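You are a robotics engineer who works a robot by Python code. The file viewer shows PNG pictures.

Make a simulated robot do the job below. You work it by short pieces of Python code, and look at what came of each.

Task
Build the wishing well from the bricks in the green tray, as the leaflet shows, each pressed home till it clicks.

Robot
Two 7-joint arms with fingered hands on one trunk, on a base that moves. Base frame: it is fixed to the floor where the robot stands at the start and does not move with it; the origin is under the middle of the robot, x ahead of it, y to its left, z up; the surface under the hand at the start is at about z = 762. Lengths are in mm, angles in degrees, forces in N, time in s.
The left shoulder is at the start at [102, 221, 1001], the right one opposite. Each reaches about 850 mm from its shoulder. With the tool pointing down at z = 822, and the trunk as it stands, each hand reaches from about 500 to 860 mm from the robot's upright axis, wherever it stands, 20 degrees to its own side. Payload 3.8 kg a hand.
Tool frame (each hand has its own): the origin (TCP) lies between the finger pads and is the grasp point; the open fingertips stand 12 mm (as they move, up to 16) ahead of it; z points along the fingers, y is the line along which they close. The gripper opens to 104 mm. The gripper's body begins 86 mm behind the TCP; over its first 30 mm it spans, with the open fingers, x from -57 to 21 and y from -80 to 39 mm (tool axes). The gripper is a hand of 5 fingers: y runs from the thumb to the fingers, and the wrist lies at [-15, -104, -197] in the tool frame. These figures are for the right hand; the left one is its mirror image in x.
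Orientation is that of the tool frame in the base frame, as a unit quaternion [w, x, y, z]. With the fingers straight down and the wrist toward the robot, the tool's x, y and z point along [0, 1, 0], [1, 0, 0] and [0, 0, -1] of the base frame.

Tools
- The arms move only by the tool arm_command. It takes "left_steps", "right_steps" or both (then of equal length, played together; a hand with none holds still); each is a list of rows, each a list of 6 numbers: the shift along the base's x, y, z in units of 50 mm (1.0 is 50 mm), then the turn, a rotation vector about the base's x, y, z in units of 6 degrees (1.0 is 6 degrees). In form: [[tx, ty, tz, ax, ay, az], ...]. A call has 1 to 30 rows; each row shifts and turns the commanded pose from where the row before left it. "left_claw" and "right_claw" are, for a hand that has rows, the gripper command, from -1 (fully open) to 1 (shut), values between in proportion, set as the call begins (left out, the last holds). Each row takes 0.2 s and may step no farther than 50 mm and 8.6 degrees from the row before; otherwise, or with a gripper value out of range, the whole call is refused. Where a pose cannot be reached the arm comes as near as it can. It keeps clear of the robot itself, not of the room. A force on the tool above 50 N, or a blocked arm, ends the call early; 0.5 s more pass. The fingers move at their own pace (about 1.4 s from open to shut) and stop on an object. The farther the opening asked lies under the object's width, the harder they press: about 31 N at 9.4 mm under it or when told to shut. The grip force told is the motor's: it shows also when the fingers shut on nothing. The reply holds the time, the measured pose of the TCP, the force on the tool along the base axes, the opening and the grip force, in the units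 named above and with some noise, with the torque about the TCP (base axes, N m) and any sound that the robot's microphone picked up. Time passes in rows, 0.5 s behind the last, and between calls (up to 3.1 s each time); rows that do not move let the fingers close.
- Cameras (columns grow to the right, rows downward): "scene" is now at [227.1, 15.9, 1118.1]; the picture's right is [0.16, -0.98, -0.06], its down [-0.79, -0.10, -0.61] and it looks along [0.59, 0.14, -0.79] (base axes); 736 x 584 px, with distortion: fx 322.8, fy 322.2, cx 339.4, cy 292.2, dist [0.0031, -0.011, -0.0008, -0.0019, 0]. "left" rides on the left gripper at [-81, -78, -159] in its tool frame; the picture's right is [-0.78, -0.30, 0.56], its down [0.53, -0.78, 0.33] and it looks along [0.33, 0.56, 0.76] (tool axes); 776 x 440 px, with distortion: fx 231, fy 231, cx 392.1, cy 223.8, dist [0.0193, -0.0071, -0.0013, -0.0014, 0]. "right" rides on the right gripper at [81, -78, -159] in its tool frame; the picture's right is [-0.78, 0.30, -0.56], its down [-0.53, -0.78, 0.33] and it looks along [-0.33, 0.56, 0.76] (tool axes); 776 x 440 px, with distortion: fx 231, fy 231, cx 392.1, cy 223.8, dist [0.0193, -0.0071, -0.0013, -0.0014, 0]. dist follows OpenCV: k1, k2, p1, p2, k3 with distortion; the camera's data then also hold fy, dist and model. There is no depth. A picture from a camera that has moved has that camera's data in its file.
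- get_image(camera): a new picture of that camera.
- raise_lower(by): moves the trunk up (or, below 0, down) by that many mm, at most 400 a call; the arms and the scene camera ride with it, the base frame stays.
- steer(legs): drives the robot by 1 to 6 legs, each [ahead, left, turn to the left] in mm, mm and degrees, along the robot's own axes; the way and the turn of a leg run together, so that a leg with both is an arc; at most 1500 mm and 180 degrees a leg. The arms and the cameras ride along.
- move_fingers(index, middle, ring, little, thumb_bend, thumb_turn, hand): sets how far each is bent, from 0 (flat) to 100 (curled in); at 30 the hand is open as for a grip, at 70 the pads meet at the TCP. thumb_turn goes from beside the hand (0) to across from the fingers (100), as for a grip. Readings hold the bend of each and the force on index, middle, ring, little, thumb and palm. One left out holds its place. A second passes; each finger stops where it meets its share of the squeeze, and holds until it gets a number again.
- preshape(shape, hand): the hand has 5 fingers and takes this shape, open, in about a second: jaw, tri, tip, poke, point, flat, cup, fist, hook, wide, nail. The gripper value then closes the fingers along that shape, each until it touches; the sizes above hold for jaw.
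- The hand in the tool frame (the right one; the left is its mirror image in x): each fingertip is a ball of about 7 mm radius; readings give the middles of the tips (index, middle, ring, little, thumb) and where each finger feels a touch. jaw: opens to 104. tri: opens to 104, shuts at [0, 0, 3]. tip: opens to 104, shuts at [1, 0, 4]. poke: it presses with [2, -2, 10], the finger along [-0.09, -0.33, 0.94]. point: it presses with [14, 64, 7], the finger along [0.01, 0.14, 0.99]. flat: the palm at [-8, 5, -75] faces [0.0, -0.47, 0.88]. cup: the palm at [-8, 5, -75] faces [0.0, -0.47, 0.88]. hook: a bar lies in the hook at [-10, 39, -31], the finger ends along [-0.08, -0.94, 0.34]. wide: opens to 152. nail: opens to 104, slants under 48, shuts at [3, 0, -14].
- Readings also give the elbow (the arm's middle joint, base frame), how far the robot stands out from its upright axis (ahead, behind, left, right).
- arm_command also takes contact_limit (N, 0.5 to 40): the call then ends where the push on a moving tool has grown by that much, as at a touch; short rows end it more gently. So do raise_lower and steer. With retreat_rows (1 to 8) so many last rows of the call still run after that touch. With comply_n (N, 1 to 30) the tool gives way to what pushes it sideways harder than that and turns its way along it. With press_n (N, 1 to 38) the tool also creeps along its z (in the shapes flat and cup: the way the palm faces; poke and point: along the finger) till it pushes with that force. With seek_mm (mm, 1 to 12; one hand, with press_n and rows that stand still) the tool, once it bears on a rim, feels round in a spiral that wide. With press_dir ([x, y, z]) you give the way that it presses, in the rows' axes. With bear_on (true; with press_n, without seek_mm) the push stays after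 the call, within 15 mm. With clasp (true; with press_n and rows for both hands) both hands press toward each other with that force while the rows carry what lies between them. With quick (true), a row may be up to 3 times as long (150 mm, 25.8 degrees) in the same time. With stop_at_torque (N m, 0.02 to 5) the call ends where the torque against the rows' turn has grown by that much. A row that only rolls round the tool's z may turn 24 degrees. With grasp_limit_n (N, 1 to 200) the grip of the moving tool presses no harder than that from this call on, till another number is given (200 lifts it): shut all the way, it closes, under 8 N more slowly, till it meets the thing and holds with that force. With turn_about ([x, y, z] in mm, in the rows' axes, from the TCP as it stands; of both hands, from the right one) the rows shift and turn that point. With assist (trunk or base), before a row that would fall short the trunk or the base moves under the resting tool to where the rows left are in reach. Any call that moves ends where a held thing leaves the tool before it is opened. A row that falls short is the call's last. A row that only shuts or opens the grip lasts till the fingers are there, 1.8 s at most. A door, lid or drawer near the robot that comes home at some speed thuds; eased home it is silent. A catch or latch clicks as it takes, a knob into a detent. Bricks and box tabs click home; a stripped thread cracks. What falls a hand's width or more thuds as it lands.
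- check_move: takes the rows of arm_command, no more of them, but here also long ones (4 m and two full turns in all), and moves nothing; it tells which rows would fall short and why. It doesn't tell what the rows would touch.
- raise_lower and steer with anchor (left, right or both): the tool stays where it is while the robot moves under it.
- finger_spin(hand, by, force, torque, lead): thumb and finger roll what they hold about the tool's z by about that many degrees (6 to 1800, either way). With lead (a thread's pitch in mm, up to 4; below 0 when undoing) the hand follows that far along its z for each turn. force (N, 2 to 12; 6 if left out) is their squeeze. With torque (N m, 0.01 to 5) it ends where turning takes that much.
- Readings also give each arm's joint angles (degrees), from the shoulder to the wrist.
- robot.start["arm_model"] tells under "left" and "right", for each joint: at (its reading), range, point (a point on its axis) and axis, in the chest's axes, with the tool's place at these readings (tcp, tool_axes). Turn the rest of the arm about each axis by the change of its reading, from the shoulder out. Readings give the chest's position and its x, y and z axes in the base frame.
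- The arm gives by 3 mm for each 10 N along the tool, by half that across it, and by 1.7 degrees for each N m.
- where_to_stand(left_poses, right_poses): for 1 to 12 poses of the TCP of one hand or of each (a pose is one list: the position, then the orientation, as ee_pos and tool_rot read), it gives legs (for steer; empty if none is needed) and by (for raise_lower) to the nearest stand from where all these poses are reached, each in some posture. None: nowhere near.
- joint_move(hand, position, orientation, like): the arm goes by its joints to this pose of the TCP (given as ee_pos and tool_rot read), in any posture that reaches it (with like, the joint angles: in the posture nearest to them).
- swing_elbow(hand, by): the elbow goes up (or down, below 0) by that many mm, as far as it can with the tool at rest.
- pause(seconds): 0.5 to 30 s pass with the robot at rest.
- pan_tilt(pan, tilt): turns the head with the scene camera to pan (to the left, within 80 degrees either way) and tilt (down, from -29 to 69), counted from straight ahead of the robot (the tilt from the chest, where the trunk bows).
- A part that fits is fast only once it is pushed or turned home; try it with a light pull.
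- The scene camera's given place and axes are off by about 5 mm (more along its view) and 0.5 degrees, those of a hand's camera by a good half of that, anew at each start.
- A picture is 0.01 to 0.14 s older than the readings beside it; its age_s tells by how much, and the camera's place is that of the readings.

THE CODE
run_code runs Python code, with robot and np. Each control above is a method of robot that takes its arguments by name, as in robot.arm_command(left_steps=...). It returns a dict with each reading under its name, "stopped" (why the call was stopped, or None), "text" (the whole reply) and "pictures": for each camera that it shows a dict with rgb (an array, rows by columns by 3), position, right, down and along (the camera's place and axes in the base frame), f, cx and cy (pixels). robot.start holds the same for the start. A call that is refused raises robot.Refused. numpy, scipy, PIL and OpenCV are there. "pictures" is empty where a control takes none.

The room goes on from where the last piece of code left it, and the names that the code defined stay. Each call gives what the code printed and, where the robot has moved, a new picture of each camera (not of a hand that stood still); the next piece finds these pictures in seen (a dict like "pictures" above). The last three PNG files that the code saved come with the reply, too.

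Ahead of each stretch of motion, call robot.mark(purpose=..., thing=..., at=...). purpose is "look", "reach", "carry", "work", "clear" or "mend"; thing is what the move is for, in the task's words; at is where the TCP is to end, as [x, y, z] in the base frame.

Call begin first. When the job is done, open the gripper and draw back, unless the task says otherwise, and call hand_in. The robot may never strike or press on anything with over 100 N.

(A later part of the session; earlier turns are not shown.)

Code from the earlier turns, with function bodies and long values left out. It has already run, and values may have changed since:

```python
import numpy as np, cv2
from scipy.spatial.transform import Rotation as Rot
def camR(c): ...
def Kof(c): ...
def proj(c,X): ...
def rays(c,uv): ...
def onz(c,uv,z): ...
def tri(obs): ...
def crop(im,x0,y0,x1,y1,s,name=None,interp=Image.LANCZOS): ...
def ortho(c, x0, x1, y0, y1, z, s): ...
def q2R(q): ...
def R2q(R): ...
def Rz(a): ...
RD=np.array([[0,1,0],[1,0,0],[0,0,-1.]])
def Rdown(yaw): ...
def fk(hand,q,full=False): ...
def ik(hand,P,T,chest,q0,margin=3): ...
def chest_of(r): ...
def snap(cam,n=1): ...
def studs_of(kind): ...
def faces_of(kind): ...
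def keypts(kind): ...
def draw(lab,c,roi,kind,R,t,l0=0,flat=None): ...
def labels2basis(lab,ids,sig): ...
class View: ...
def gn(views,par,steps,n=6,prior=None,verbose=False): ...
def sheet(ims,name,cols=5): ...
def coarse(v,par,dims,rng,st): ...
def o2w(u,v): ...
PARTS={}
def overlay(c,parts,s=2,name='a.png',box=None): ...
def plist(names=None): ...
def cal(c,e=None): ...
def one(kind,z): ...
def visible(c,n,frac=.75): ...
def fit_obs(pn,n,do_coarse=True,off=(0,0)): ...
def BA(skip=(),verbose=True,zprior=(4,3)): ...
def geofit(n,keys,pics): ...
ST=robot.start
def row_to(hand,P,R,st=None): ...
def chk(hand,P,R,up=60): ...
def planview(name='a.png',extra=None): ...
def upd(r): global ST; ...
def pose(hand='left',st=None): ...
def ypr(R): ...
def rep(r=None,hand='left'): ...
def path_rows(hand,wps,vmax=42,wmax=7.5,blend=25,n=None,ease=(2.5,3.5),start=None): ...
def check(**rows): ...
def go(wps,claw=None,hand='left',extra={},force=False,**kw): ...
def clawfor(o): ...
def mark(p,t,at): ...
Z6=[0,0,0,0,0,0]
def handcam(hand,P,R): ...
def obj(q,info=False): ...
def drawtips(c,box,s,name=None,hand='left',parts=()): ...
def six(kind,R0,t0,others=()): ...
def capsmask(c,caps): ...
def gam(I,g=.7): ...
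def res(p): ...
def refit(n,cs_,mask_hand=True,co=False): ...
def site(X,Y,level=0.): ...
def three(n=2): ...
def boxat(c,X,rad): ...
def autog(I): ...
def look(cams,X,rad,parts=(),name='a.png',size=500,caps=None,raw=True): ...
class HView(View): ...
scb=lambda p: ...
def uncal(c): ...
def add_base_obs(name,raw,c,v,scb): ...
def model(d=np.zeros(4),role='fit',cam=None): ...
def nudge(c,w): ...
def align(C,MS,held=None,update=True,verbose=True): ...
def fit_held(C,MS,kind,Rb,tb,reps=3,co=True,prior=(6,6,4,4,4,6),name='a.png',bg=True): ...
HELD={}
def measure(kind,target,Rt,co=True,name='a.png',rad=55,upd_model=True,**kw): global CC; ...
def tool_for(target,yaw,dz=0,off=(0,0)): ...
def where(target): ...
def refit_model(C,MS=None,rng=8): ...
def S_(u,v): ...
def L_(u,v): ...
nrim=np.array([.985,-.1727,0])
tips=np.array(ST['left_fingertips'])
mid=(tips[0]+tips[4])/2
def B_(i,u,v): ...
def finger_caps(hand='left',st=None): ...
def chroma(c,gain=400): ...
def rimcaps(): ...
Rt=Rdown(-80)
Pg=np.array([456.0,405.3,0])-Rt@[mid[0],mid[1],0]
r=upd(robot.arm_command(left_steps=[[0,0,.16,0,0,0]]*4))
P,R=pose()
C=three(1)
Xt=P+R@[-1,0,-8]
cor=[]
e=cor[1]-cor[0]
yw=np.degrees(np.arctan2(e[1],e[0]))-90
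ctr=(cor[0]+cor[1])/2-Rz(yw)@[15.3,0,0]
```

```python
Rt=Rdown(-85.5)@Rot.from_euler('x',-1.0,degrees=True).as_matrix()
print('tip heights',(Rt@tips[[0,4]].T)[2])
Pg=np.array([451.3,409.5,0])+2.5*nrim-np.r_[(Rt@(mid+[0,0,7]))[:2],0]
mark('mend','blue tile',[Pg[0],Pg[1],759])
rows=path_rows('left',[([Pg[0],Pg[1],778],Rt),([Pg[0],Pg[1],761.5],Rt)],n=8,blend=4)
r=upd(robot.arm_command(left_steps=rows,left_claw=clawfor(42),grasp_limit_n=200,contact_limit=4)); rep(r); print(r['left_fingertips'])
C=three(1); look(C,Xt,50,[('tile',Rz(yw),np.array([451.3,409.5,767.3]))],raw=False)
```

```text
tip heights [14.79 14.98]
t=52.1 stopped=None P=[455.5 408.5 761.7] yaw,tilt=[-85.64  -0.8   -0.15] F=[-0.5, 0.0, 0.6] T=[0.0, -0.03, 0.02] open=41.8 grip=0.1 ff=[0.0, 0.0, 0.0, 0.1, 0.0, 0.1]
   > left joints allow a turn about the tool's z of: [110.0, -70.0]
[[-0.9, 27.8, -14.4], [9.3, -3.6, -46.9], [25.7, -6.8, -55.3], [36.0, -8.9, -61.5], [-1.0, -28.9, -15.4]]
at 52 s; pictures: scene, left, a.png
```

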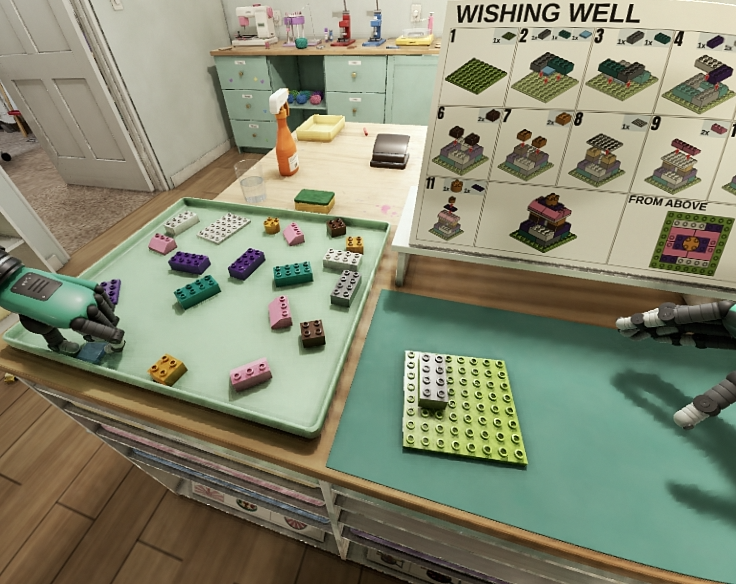

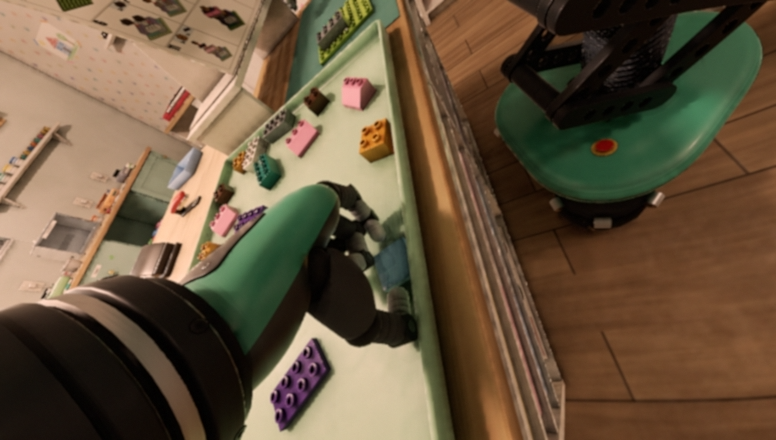

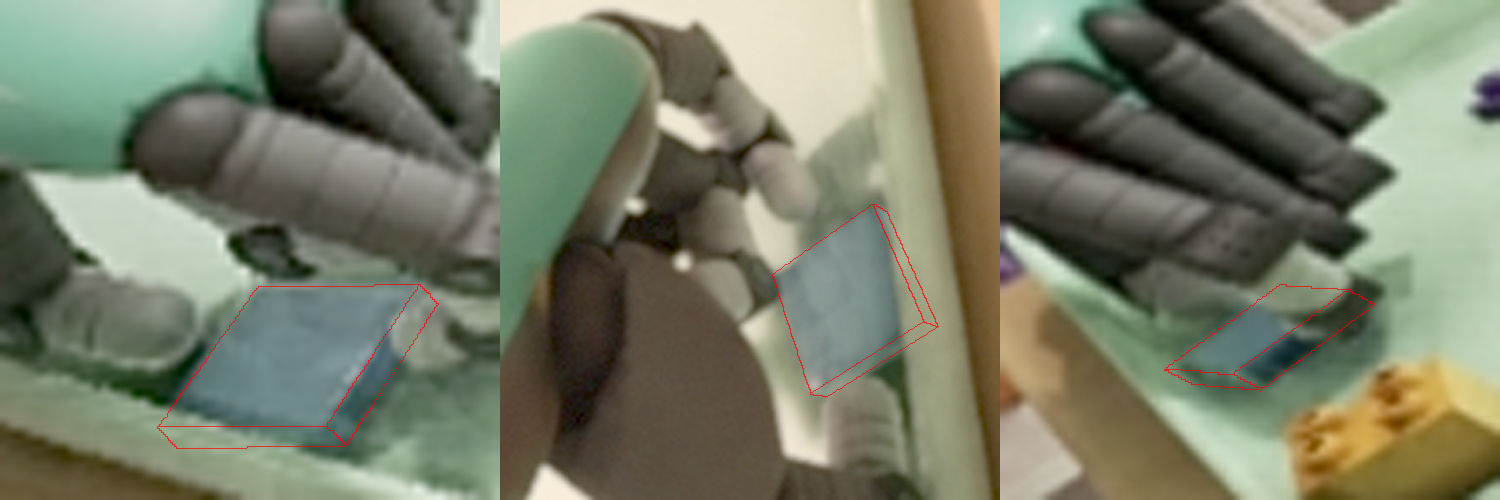

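```python
r=upd(robot.arm_command(left_steps=[Z6]*4,press_n=3)); rep(r)
r=upd(robot.arm_command(left_steps=[Z6]*7,left_claw=1,grasp_limit_n=5,press_n=3)); rep(r); print(r['left_fingertips'])
C=three(1); look(C,Xt-[0,0,25],50,[('tile',Rz(yw),np.array([451.3,409.5,767.3]))])
```

```text
t=53.0 stopped=None P=[454.4 409.5 758.6] yaw,tilt=[-85.64  -0.68  -0.26] F=[0.1, 2.0, 3.2] T=[0.05, 0.0, 0.03] open=41.9 grip=0.0 ff=[0.0, 0.1, 0.0, 0.0, 0.0, 0.0]
   > left_mean force: [-0.03, 0.2, 1.02]
   > right_mean force: [0.18, 0.06, -0.07]
   > left joints allow a turn about the tool's z of: [110.0, -80.0]
t=54.9 stopped=None P=[456.8 409.  760.4] yaw,tilt=[-85.64  -0.68  -0.26] F=[0.9, 0.0, 4.4] T=[0.07, -0.04, 0.05] open=16.9 grip=4.9 ff=[0.0, 0.1, 0.0, 0.0, 0.1, 0.0]
   > left_mean force: [0.6, -0.11, 4.22]
   > right_mean force: [0.04, 0.26, 0.05]
   > left joints allow a turn about the tool's z of: [110.0, -80.0]
[[-4.1, 13.5, -15.0], [8.0, -2.1, -53.9], [24.8, -7.4, -61.6], [36.8, -7.0, -66.9], [-2.0, -16.1, -16.9]]
at 55 s; pictures: scene, left, a.png
```

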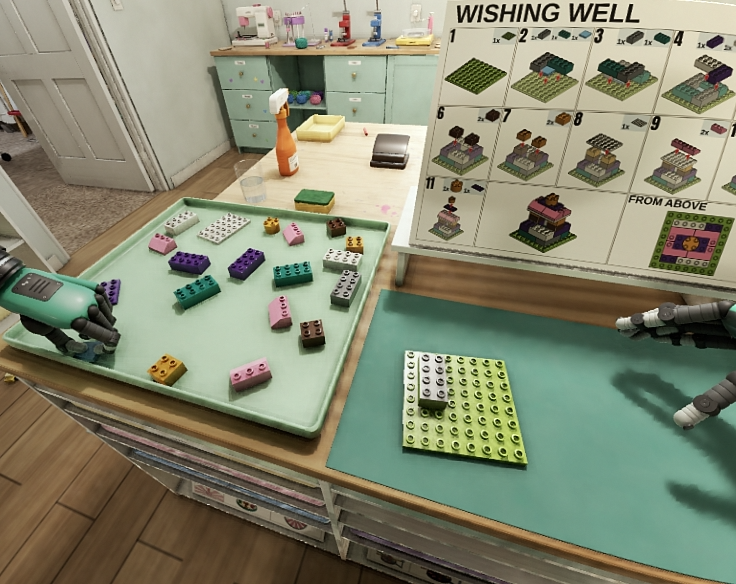

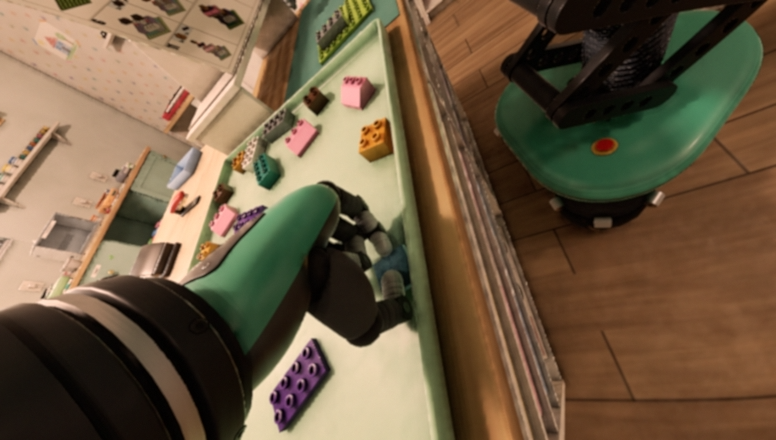

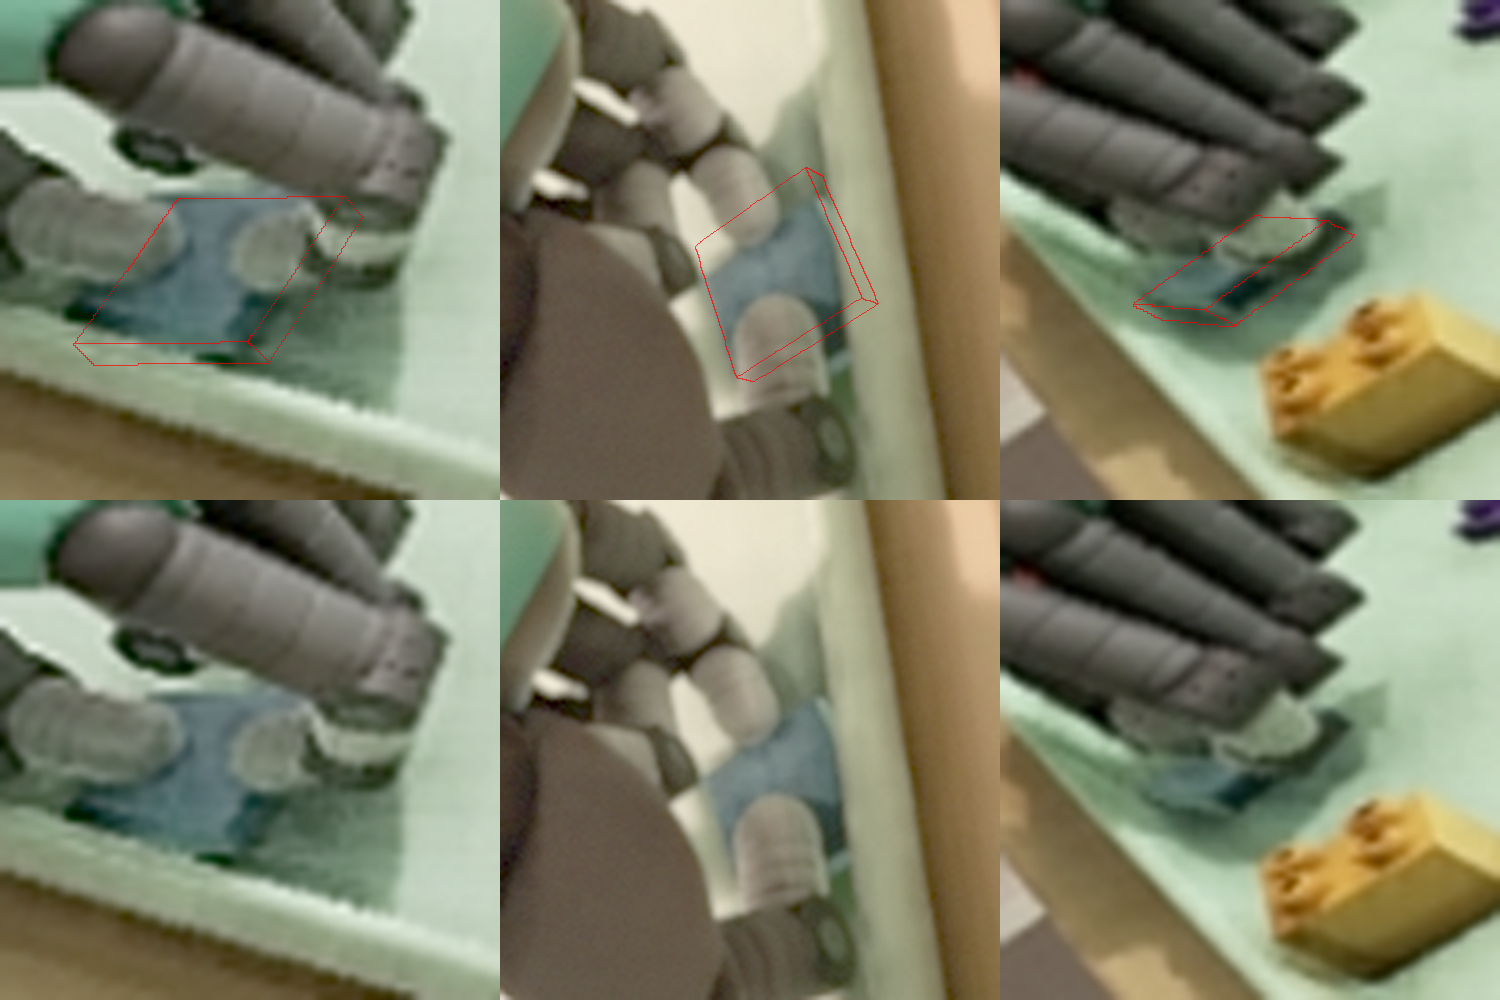

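```python
mark('carry','blue tile',site(0,0)+[0,0,-4])
r=upd(robot.arm_command(left_steps=[[0,0,.16,0,0,0]]*3)); rep(r); print(r['left_fingertips'])
P,R=pose(); C=three(1); Xt=P+R@[-3,-2,-7]; look(C,Xt,50,[('tile',Rz(6),Xt)])
```

```text
t=56.0 stopped=None P=[456.5 409.4 782.9] yaw,tilt=[-85.64  -0.79  -0.26] F=[-0.2, 1.0, -0.2] T=[0.01, 0.03, -0.02] open=0.0 grip=1.8 ff=[1.9, 0.1, 0.0, 0.0, 3.5, 0.1]
   > left_touch: [[-1.1, 0.3, -8.4], -, -, -, [-1.4, -7.1, -7.6]]
   > left joints allow a turn about the tool's z of: [110.0, -80.0]
[[-3.7, 4.5, -13.2], [8.1, -2.4, -48.7], [25.3, -6.8, -56.2], [35.7, -7.6, -61.7], [-3.0, -8.5, -13.9]]
at 56 s; pictures: scene, left, a.png
```

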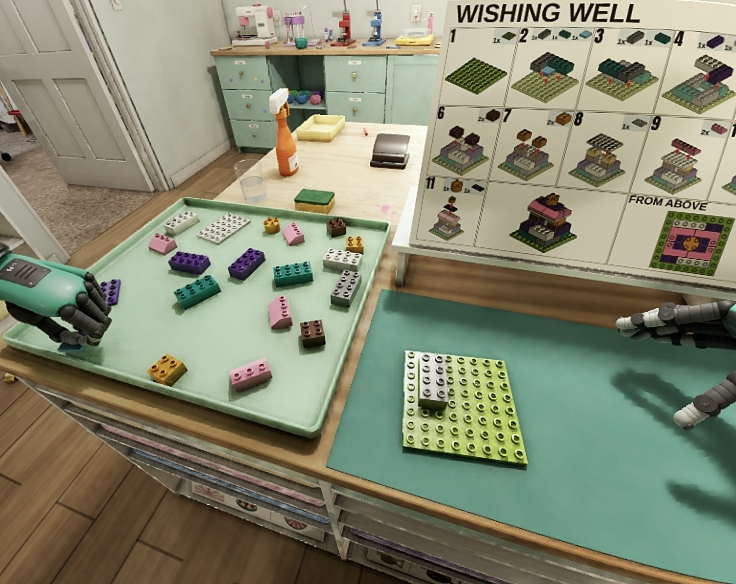

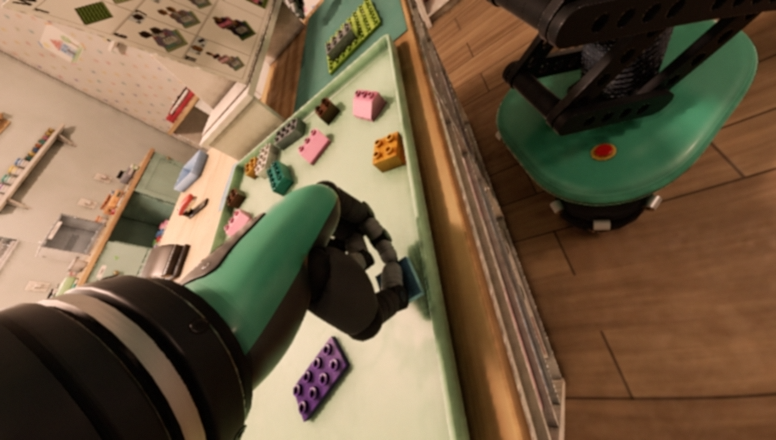

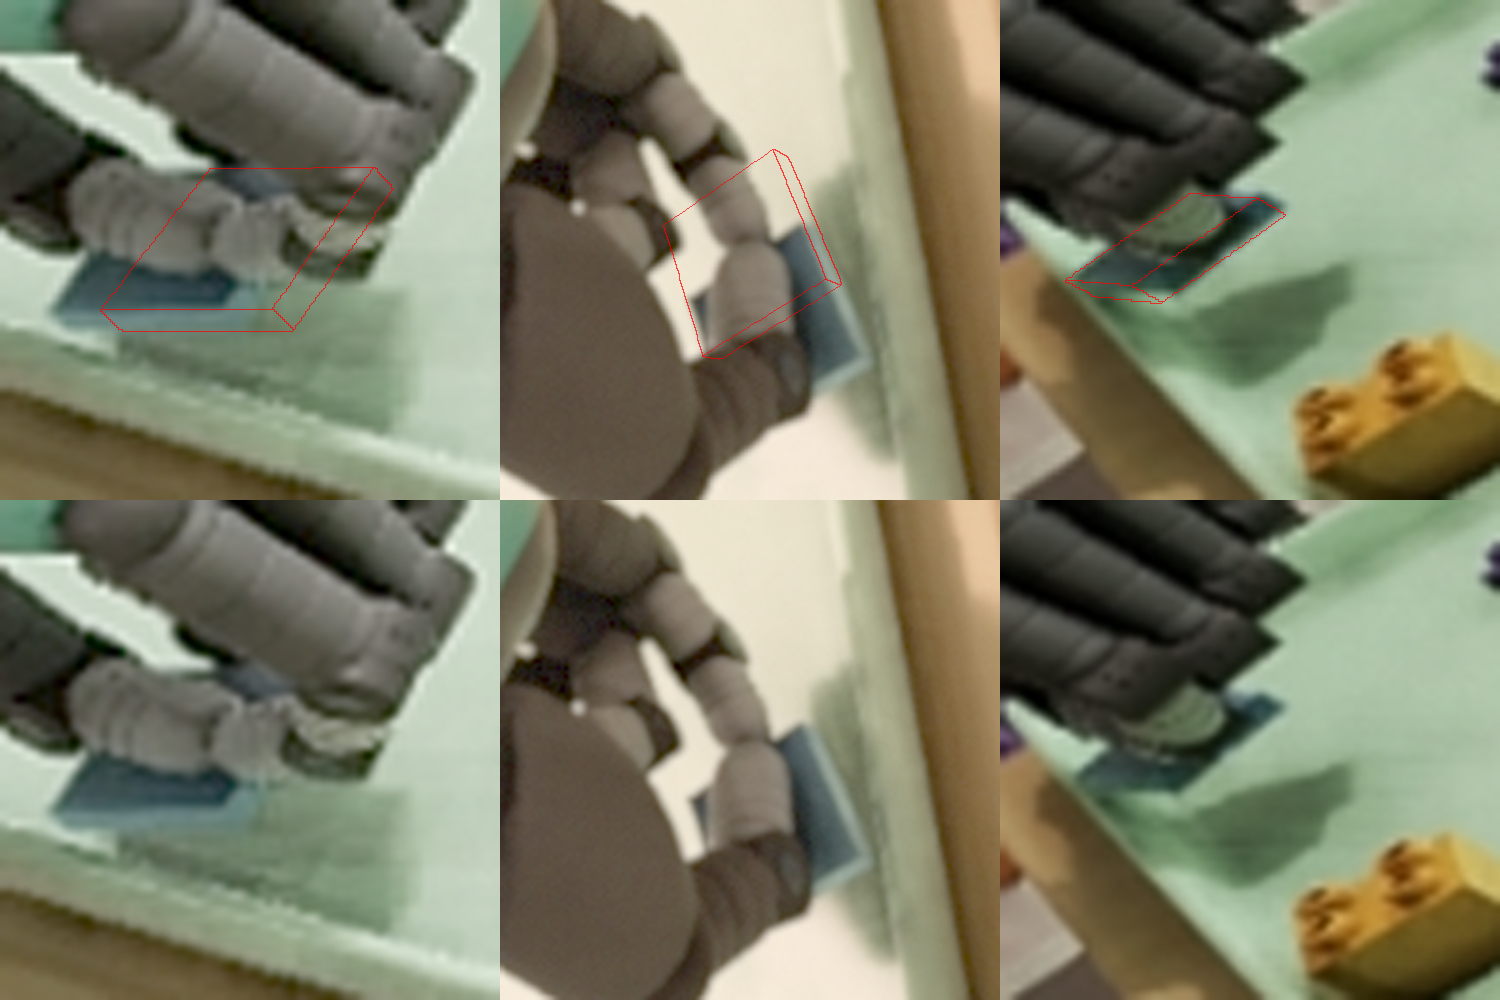

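```python
bxs=[boxat(c,Xt,50) for c in C]; P,R=pose()
for nm,o in [('near left top',[(0,52,810),(1,866,858)]),('near right top',[(0,245,800),(1,803,727)])]:
    X,e=tri([(C[i],B_(i,u,v)) for i,u,v in o]); print(nm,R.T@(X-P),e)
cs_=[R.T@(onz(C[1],B_(1,u,v),P[2]+8.4)-P) for u,v in [(803,727),(866,858),(693,797)]]; print(cs_)
ctr=(cs_[1]+cs_[2])/2; ctr[2]=-8.4+6
HELD['t']=ctr; HELD['R']=Rdown(0).T@Rz(0)
print(ctr)
by=PARTS['base']['p'][3]; Pt,Rtt=tool_for((0,0,0),0,30)
print(Pt,ypr(Rtt))
r=go([(P+[0,0,30],None),([Pt[0],Pt[1]+60,815],Rtt),(Pt+[0,-3,0],Rtt)],vmax=32,blend=15); print(r['left_fingertips'])
P,R=pose(); C=three(1); Xt=P+R@HELD['t']; look(C,Xt,45,model()+[('tile',R@HELD['R'],Xt)])
```

```text
near left top [-17.17 -31.94  -7.88] [array([-0.4,  0.9]), array([-1.8,  0.3])]
near right top [-12.84  -0.43  -4.73] [array([-0.5,  1.3]), array([-2.2,  0.4])]
[array([-16.39,  -3.02,  -8.5 ]), array([-18.95, -32.64,  -8.93]), array([13.46, -3.59, -8.41])]
[ -2.74 -18.12  -2.4 ]
[453.11 -90.97 796.72] [-1.84  0.    0.  ]
t=60.5 stopped=None P=[452.2 -93.5 797.3] yaw,tilt=[-2.11 -0.17 -0.16] F=[0.5, 0.0, 0.6] T=[0.0, 0.01, -0.01] open=0.0 grip=4.9 ff=[0.0, 0.0, 0.1, 0.1, 0.0, 0.0]
   > left joints allow a turn about the tool's z of: [240.0, -90.0]
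[[-5.3, 2.7, -14.0], [8.2, -1.1, -57.8], [24.9, -5.2, -63.9], [35.7, -6.8, -69.6], [-2.2, -8.1, -14.1]]
at 61 s; pictures: scene, left, a.png
```

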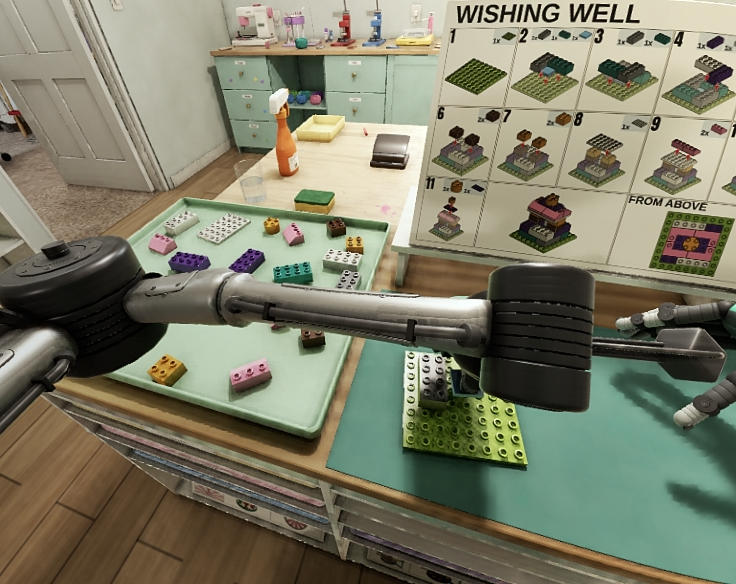

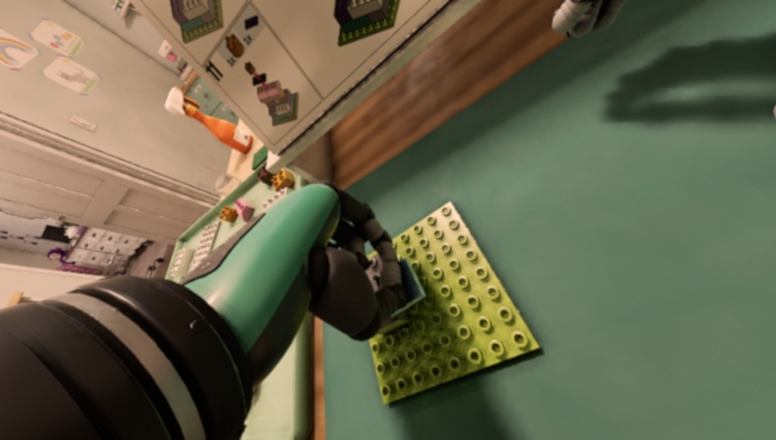

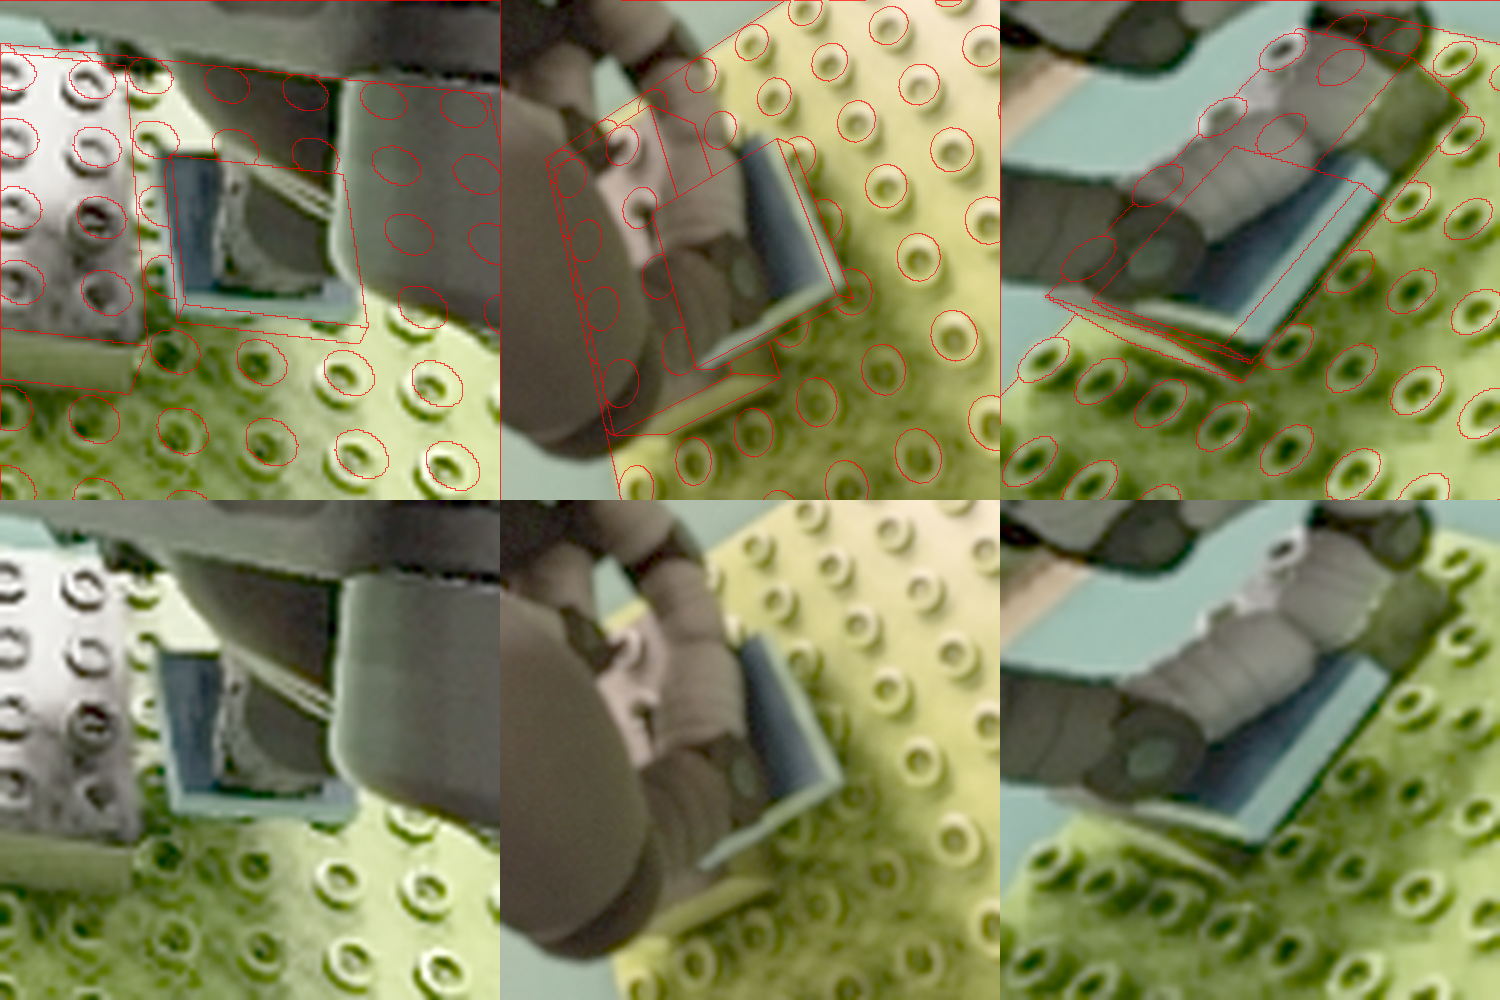

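```python
_fc2=finger_caps
def finger_caps(hand='left',st=None,arm=True):
    st=st or ST; caps=_fc2(hand,st)
    if arm:
        P,R=pose(hand,st); cp,cR=chest_of(st); p,t,pts,ax=fk(hand,st[hand+'_joint angles'],True); J=pts@cR.T+cp; A=ax@cR.T
        caps+=[(J[5]-A[5]*25,J[5]+A[5]*25,38,38),(J[5],J[4],26,30),(J[6],P+R@[15,-50,-150],36,32),(J[5],J[6],30,30)]
        caps+=[('notleft',P+R@[-81,-78,-159],P+R@[-88,-90,-175],22,22),('notleft',P+R@[-88,-90,-175],J[6],9,9)]
    return caps
_cm=capsmask
def capsmask(c,caps): return _cm(c,[k[-4:] for k in caps if len(k)==4 or c['cam']!='left'])
look(C,Xt,70,model(),'b.png',caps=finger_caps(),raw=False)
measure('tile',(0,0,0),0,prior=(6,6,4,6,6,6),rad=40);
```

```text
model shift [-0.13 -0.08 -0.85 -0.01] per camera [array([0.44, 0.37, 0.14]), None, array([-0.02,  0.  ,  0.  ])]
fit [ 2.43  0.89  0.71 -3.58  2.31  4.91] sd [0.08 0.1  0.11 0.48 0.35 0.23] views 2
piece - site [ 1.67 -1.42 31.25] turn err [-3.74  2.13  4.66] in tool [ -1.77 -15.72  -3.1 ] [ 2.16 -3.64 -4.93]
at 61 s; pictures: b.png, a.png
```

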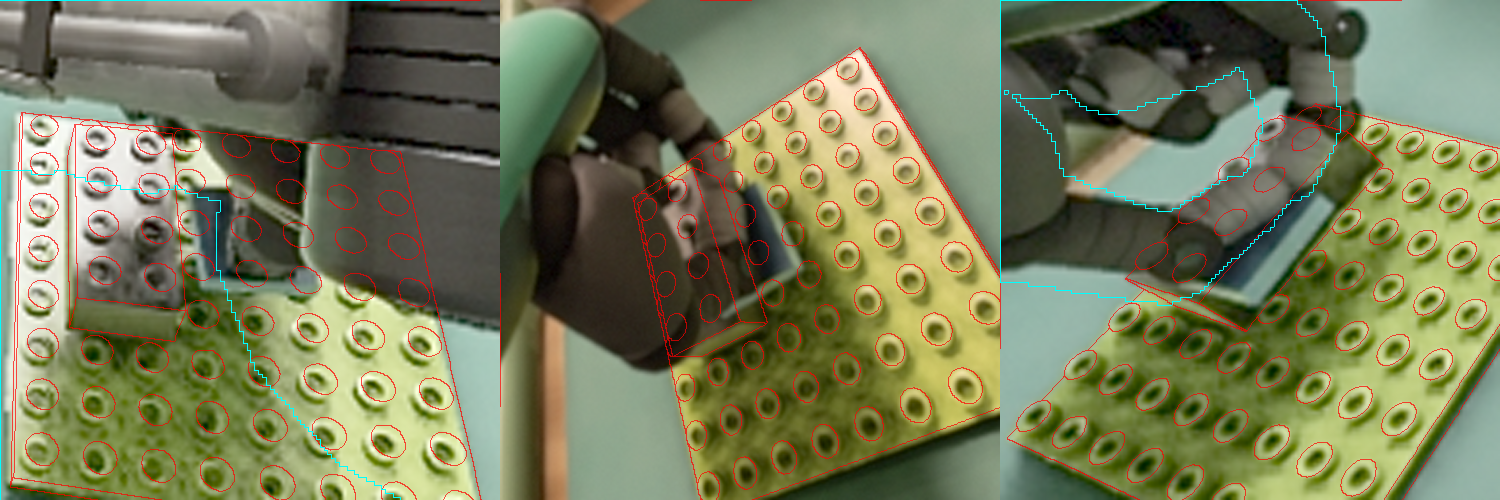

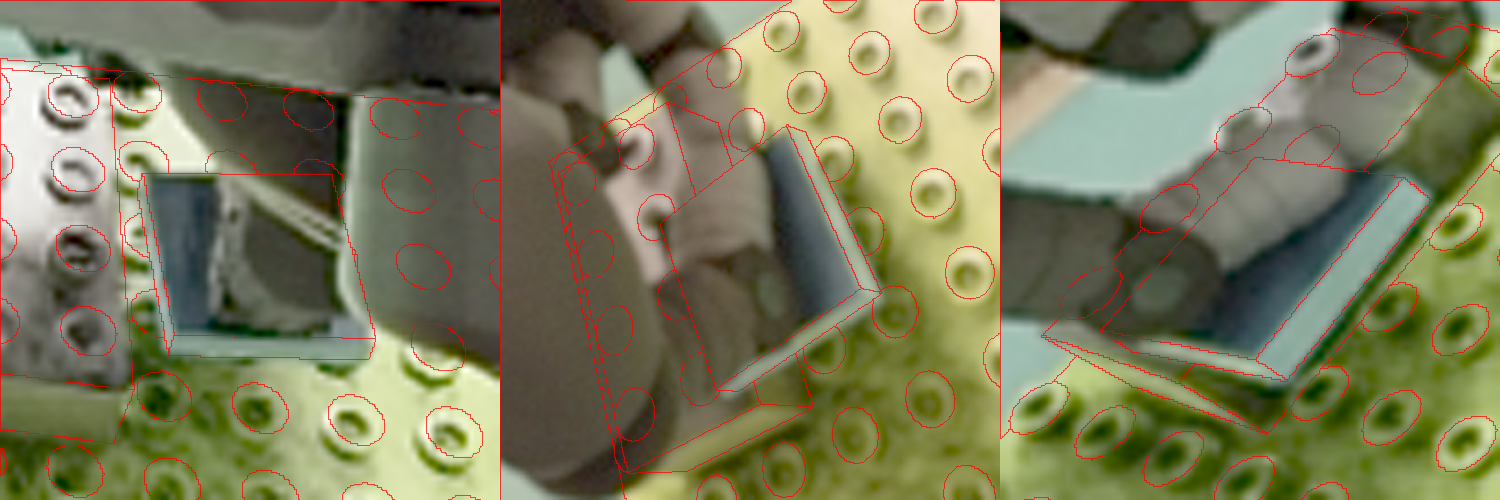

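```python
def capsmask(c,caps):
    if c['cam']=='left':
        caps=[k for k in caps if len(k)==4 and min(np.linalg.norm(k[0]-c['position']),np.linalg.norm(k[1]-c['position']))>0 and k[2]<=26 and not(k[2]==26 and k[3]==30)]
    return _cm(c,[k[-4:] for k in caps])
tg=(0,0,0)
P1,R1=tool_for(tg,0,27,(0,-2.5)); P2,R2=tool_for(tg,0,9,(0,-2))
r=go([(P1,R1),(P2,R2)],n=6,blend=3); where(tg); print(r['left_fingertips'])
measure('tile',tg,0,prior=(6,6,4,6,6,6),rad=40,co=False);
```

```text
t=62.0 stopped=None P=[451.  -96.2 774.9] yaw,tilt=[-6.32  3.21 -2.04] F=[0.2, 0.1, 0.6] T=[0.02, -0.01, 0.02] open=0.0 grip=5.3 ff=[0.0, 0.0, 0.0, 0.1, 0.0, 0.0]
   > left joints allow a turn about the tool's z of: [240.0, -100.0]
   piece-site (if no slip) [ 0.39 -3.17  8.32]
[[-5.3, 2.7, -14.0], [8.2, -1.1, -57.8], [24.9, -5.2, -63.9], [35.7, -6.8, -69.6], [-2.2, -8.1, -14.1]]
model shift [-0.65  0.75 -1.27 -0.01] per camera [array([-0.11,  0.23, -0.13]), array([-0.08,  0.09,  0.01]), array([ 0.56, -0.2 , -0.09])]
fit [-3.45 -1.94  4.96  6.49 -2.18 -1.15] sd [0.15 0.19 0.26 0.92 0.73 0.34] views 2
piece - site [-2.32 -5.95 13.27] turn err [ 6.2  -1.85 -0.67] in tool [ -3.78 -18.79  -8.28] [ 0.39  2.96 -3.74]
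at 62 s; pictures: scene, left, a.png
```

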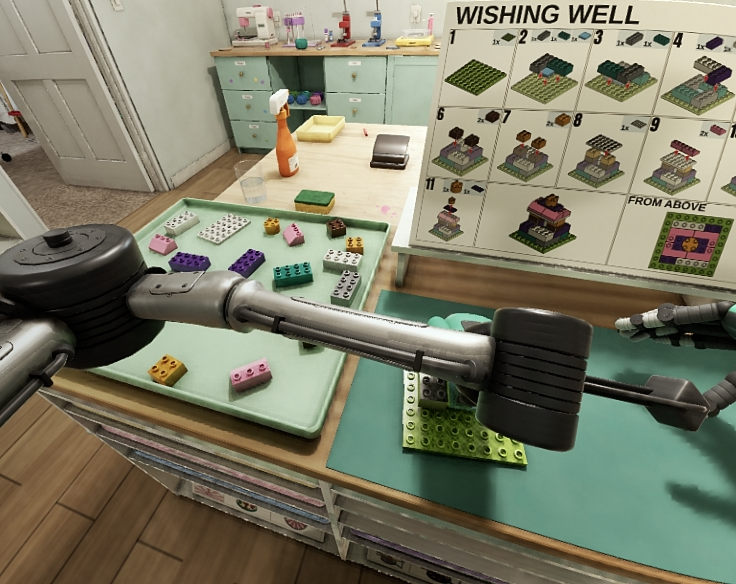

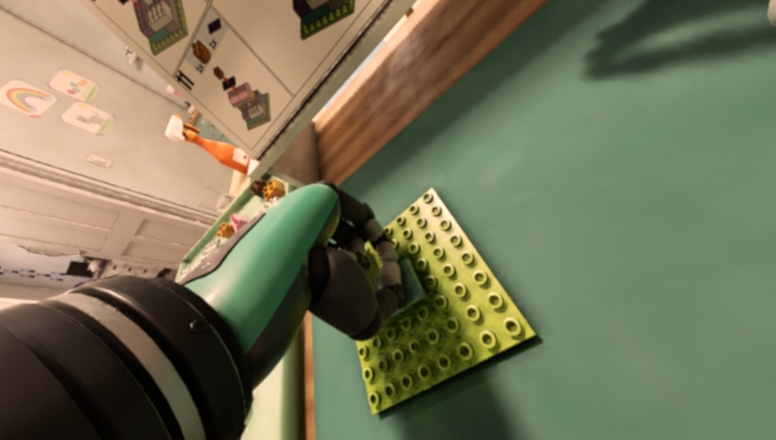

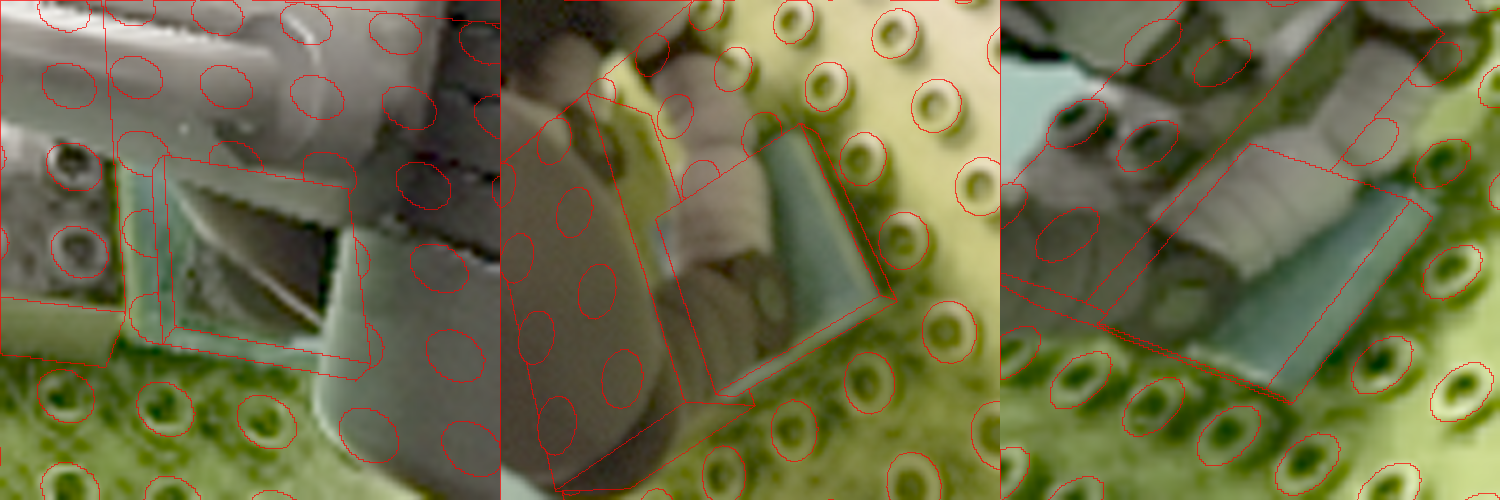

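```python
PARTS['base']['p']=PARTS['base']['p']-[-.65,.75,0,-.01]
HELD['t']=np.array([-1.77,-15.72,-3.1]); HELD['R']=Rot.from_rotvec(np.radians([2.16,-3.64,-4.93])).as_matrix()@RD
P,R=pose(); C=three(2); where(tg)
look(C,site(0,0)+[0,0,10],40,model()+[('tile',R@HELD['R'],P+R@HELD['t'])])
```

```text
piece-site (if no slip) [ 0.4  -3.17  8.31]
at 62 s; pictures: a.png
```

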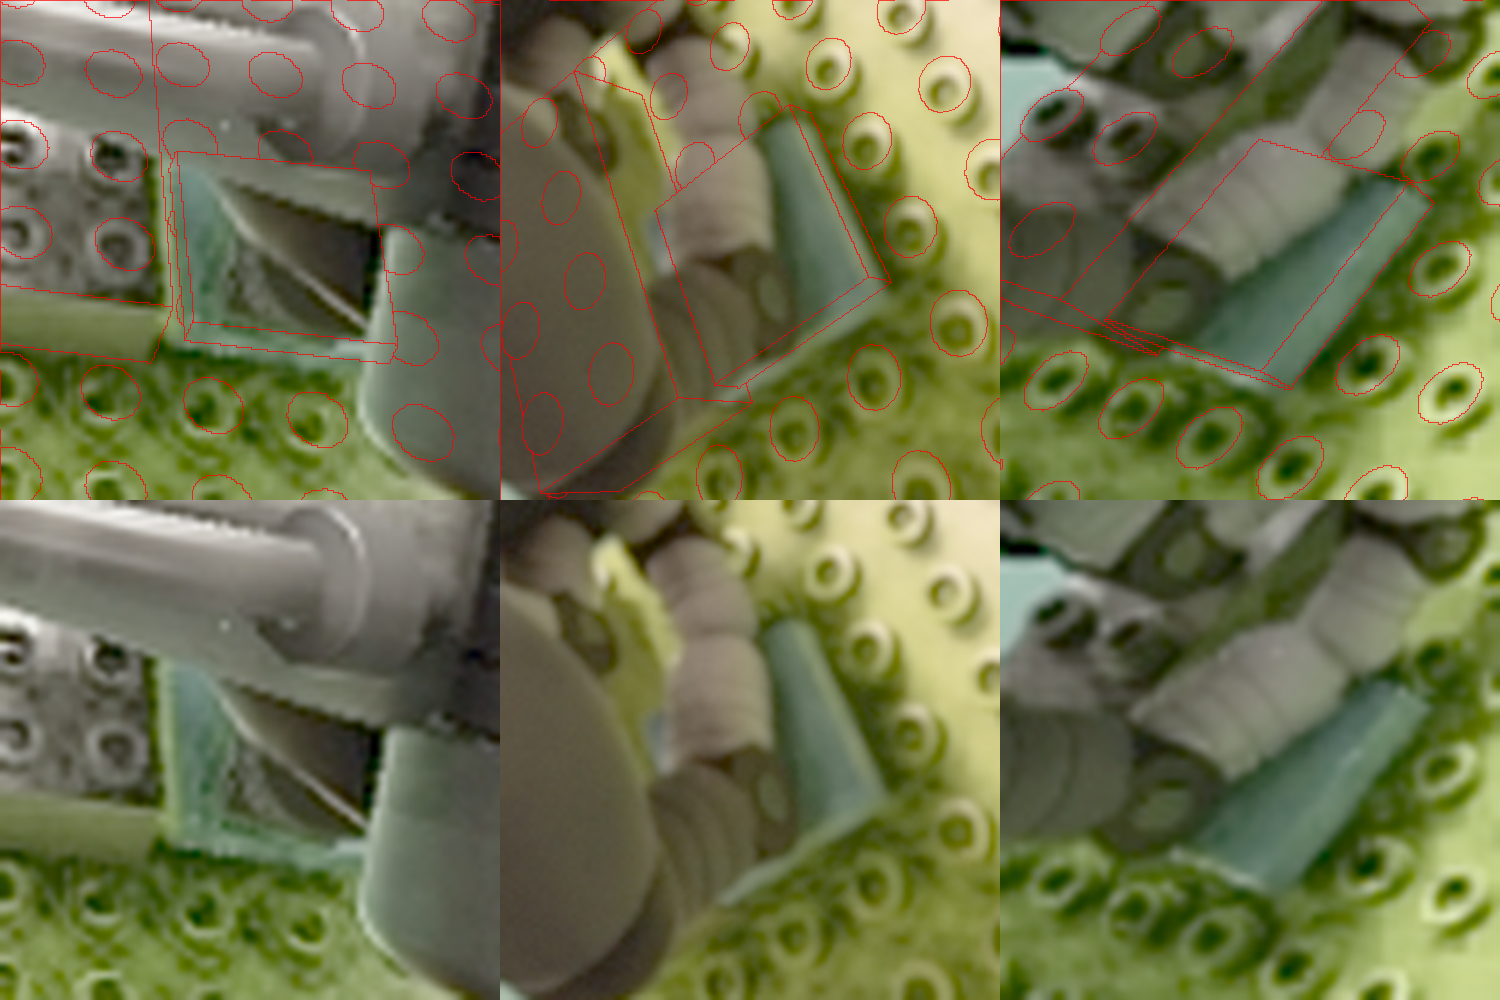

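```python
HELD['t']=HELD['t']+[0,-.6,0]
P1,R1=tool_for(tg,0,7.5,(0,-.2)); P,R=pose()
rows=[list((P1-P)/50/2)+[0,0,0]]*2+[[0,0,-.04,0,0,0]]*4
r=upd(robot.arm_command(left_steps=rows,contact_limit=2.5)); rep(r); where(tg); print(r['left_fingertips'])
P,R=pose(); C=three(2)
look(C,site(0,0)+[0,0,10],40,model()+[('tile',Rz(PARTS['base']['p'][3]),site(0,0)+[0,0,3.4])])
```

```text
t=64.0 stopped=stopped in row 6 (left hand): the force on the tool changed by as much as was asked; the commanded pose now lies on the row's line, as far along as the tool got P=[451.8 -93.1 769.7] yaw,tilt=[-6.32  3.29 -2.13] F=[-0.8, 0.2, -0.6] T=[-0.01, -0.03, 0.04] open=0.0 grip=4.9 ff=[0.0, 0.0, 0.1, 0.0, 0.1, 0.1]
   > left joints allow a turn about the tool's z of: [240.0, -90.0]
   > stopped in row 6 (left hand): the force on the tool changed by as much as was asked; the commanded pose now lies on the row's line, as far along as the tool got
   piece-site (if no slip) [ 0.49 -0.    3.07]
[[-5.4, 2.5, -12.1], [8.2, -1.1, -57.8], [24.9, -5.2, -63.9], [35.7, -6.8, -69.6], [-2.9, -7.4, -16.0]]
at 64 s; pictures: scene, left, a.png
```

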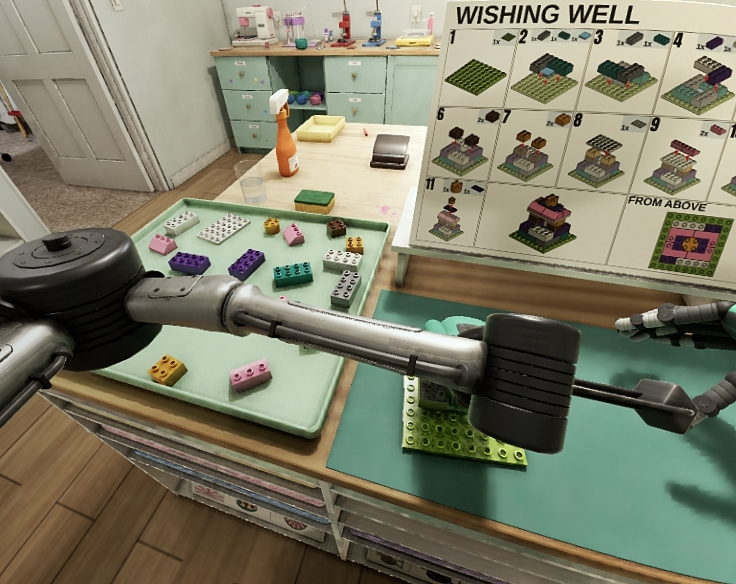

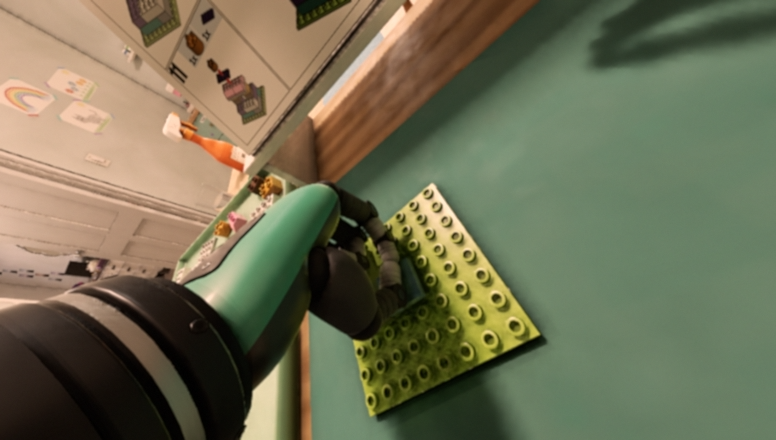

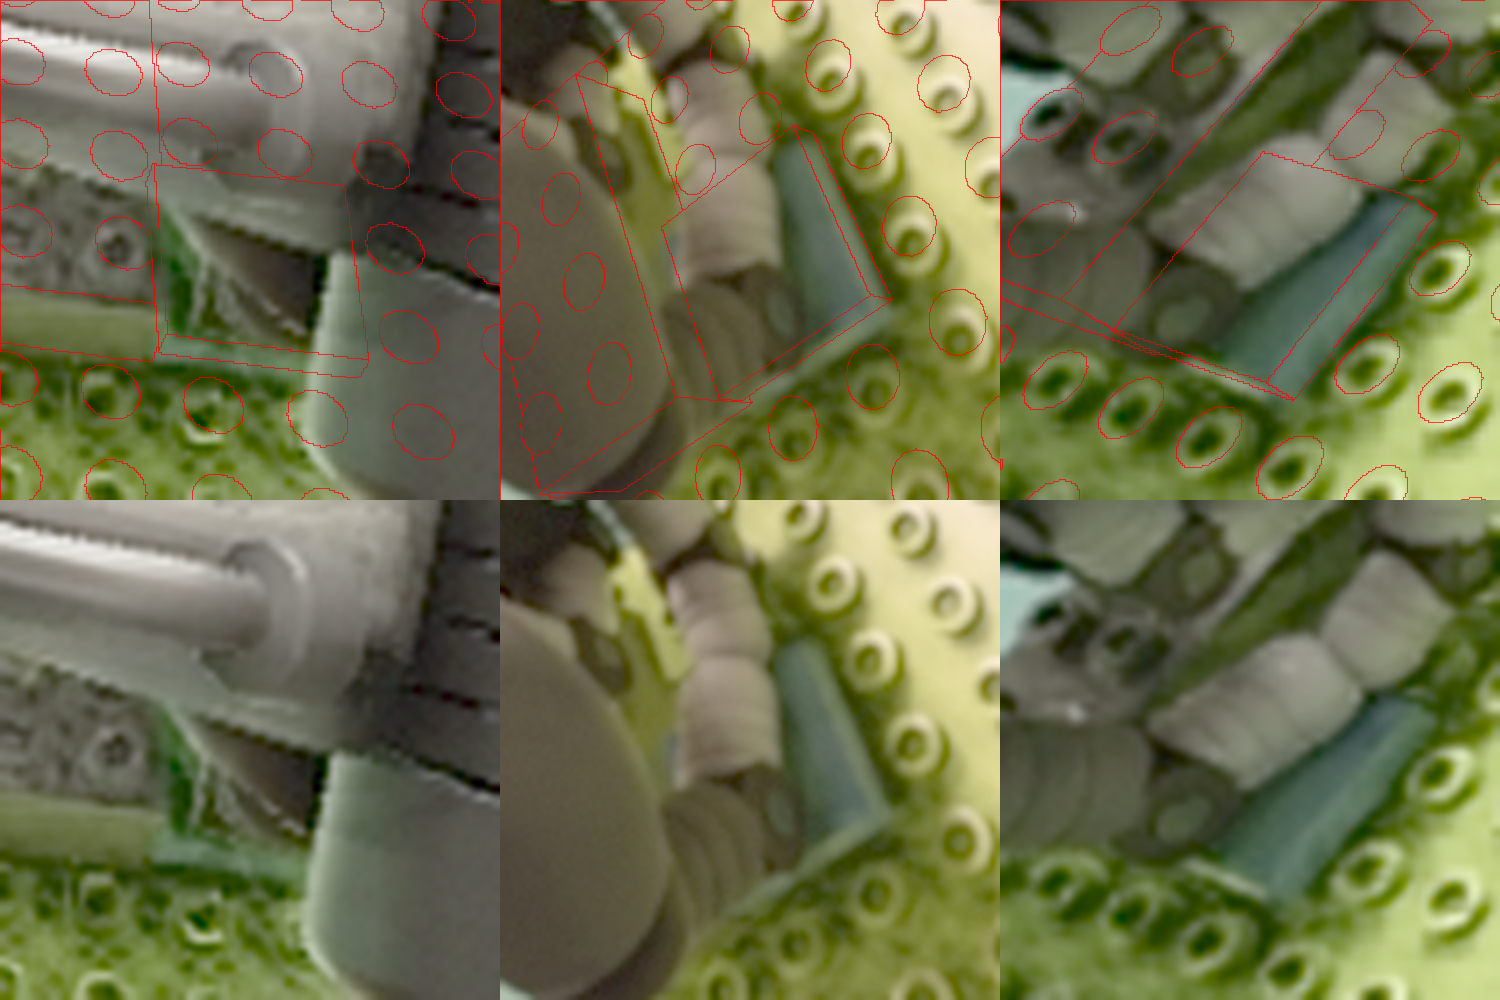

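```python
mark('work','blue tile',tool_for(tg,0)[0])
r=upd(robot.arm_command(left_steps=[Z6]*6,press_n=13,press_dir=[0,0,-1])); rep(r); where(tg); print(r['left_fingertips'])
P,R=pose(); C=three(2)
look(C,site(0,0)+[0,0,10],40,model()+[('tile',Rz(PARTS['base']['p'][3]),site(0,0))])
```

```text
t=65.3 stopped=None P=[451.3 -93.7 764.8] yaw,tilt=[-6.41  3.36 -2.38] F=[-0.6, 0.9, 12.8] T=[-0.06, 0.14, 0.03] open=0.0 grip=5.2 ff=[10.4, 0.0, 0.1, 0.0, 22.0, 0.0]
   > left_mean force: [-0.26, 1.38, 10.37]
   > left_touch: [[-7.0, 1.6, -9.2], -, -, -, [-3.2, -5.0, -9.8]]
   > right_mean force: [0.1, 0.26, 0.0]
   > left joints allow a turn about the tool's z of: [240.0, -90.0]
   piece-site (if no slip) [ 0.   -0.59 -1.9 ]
[[-5.3, 3.0, -14.5], [8.2, -1.1, -57.8], [24.9, -5.2, -63.9], [35.7, -6.8, -69.6], [-2.1, -7.2, -15.7]]
at 65 s; pictures: scene, a.png
```

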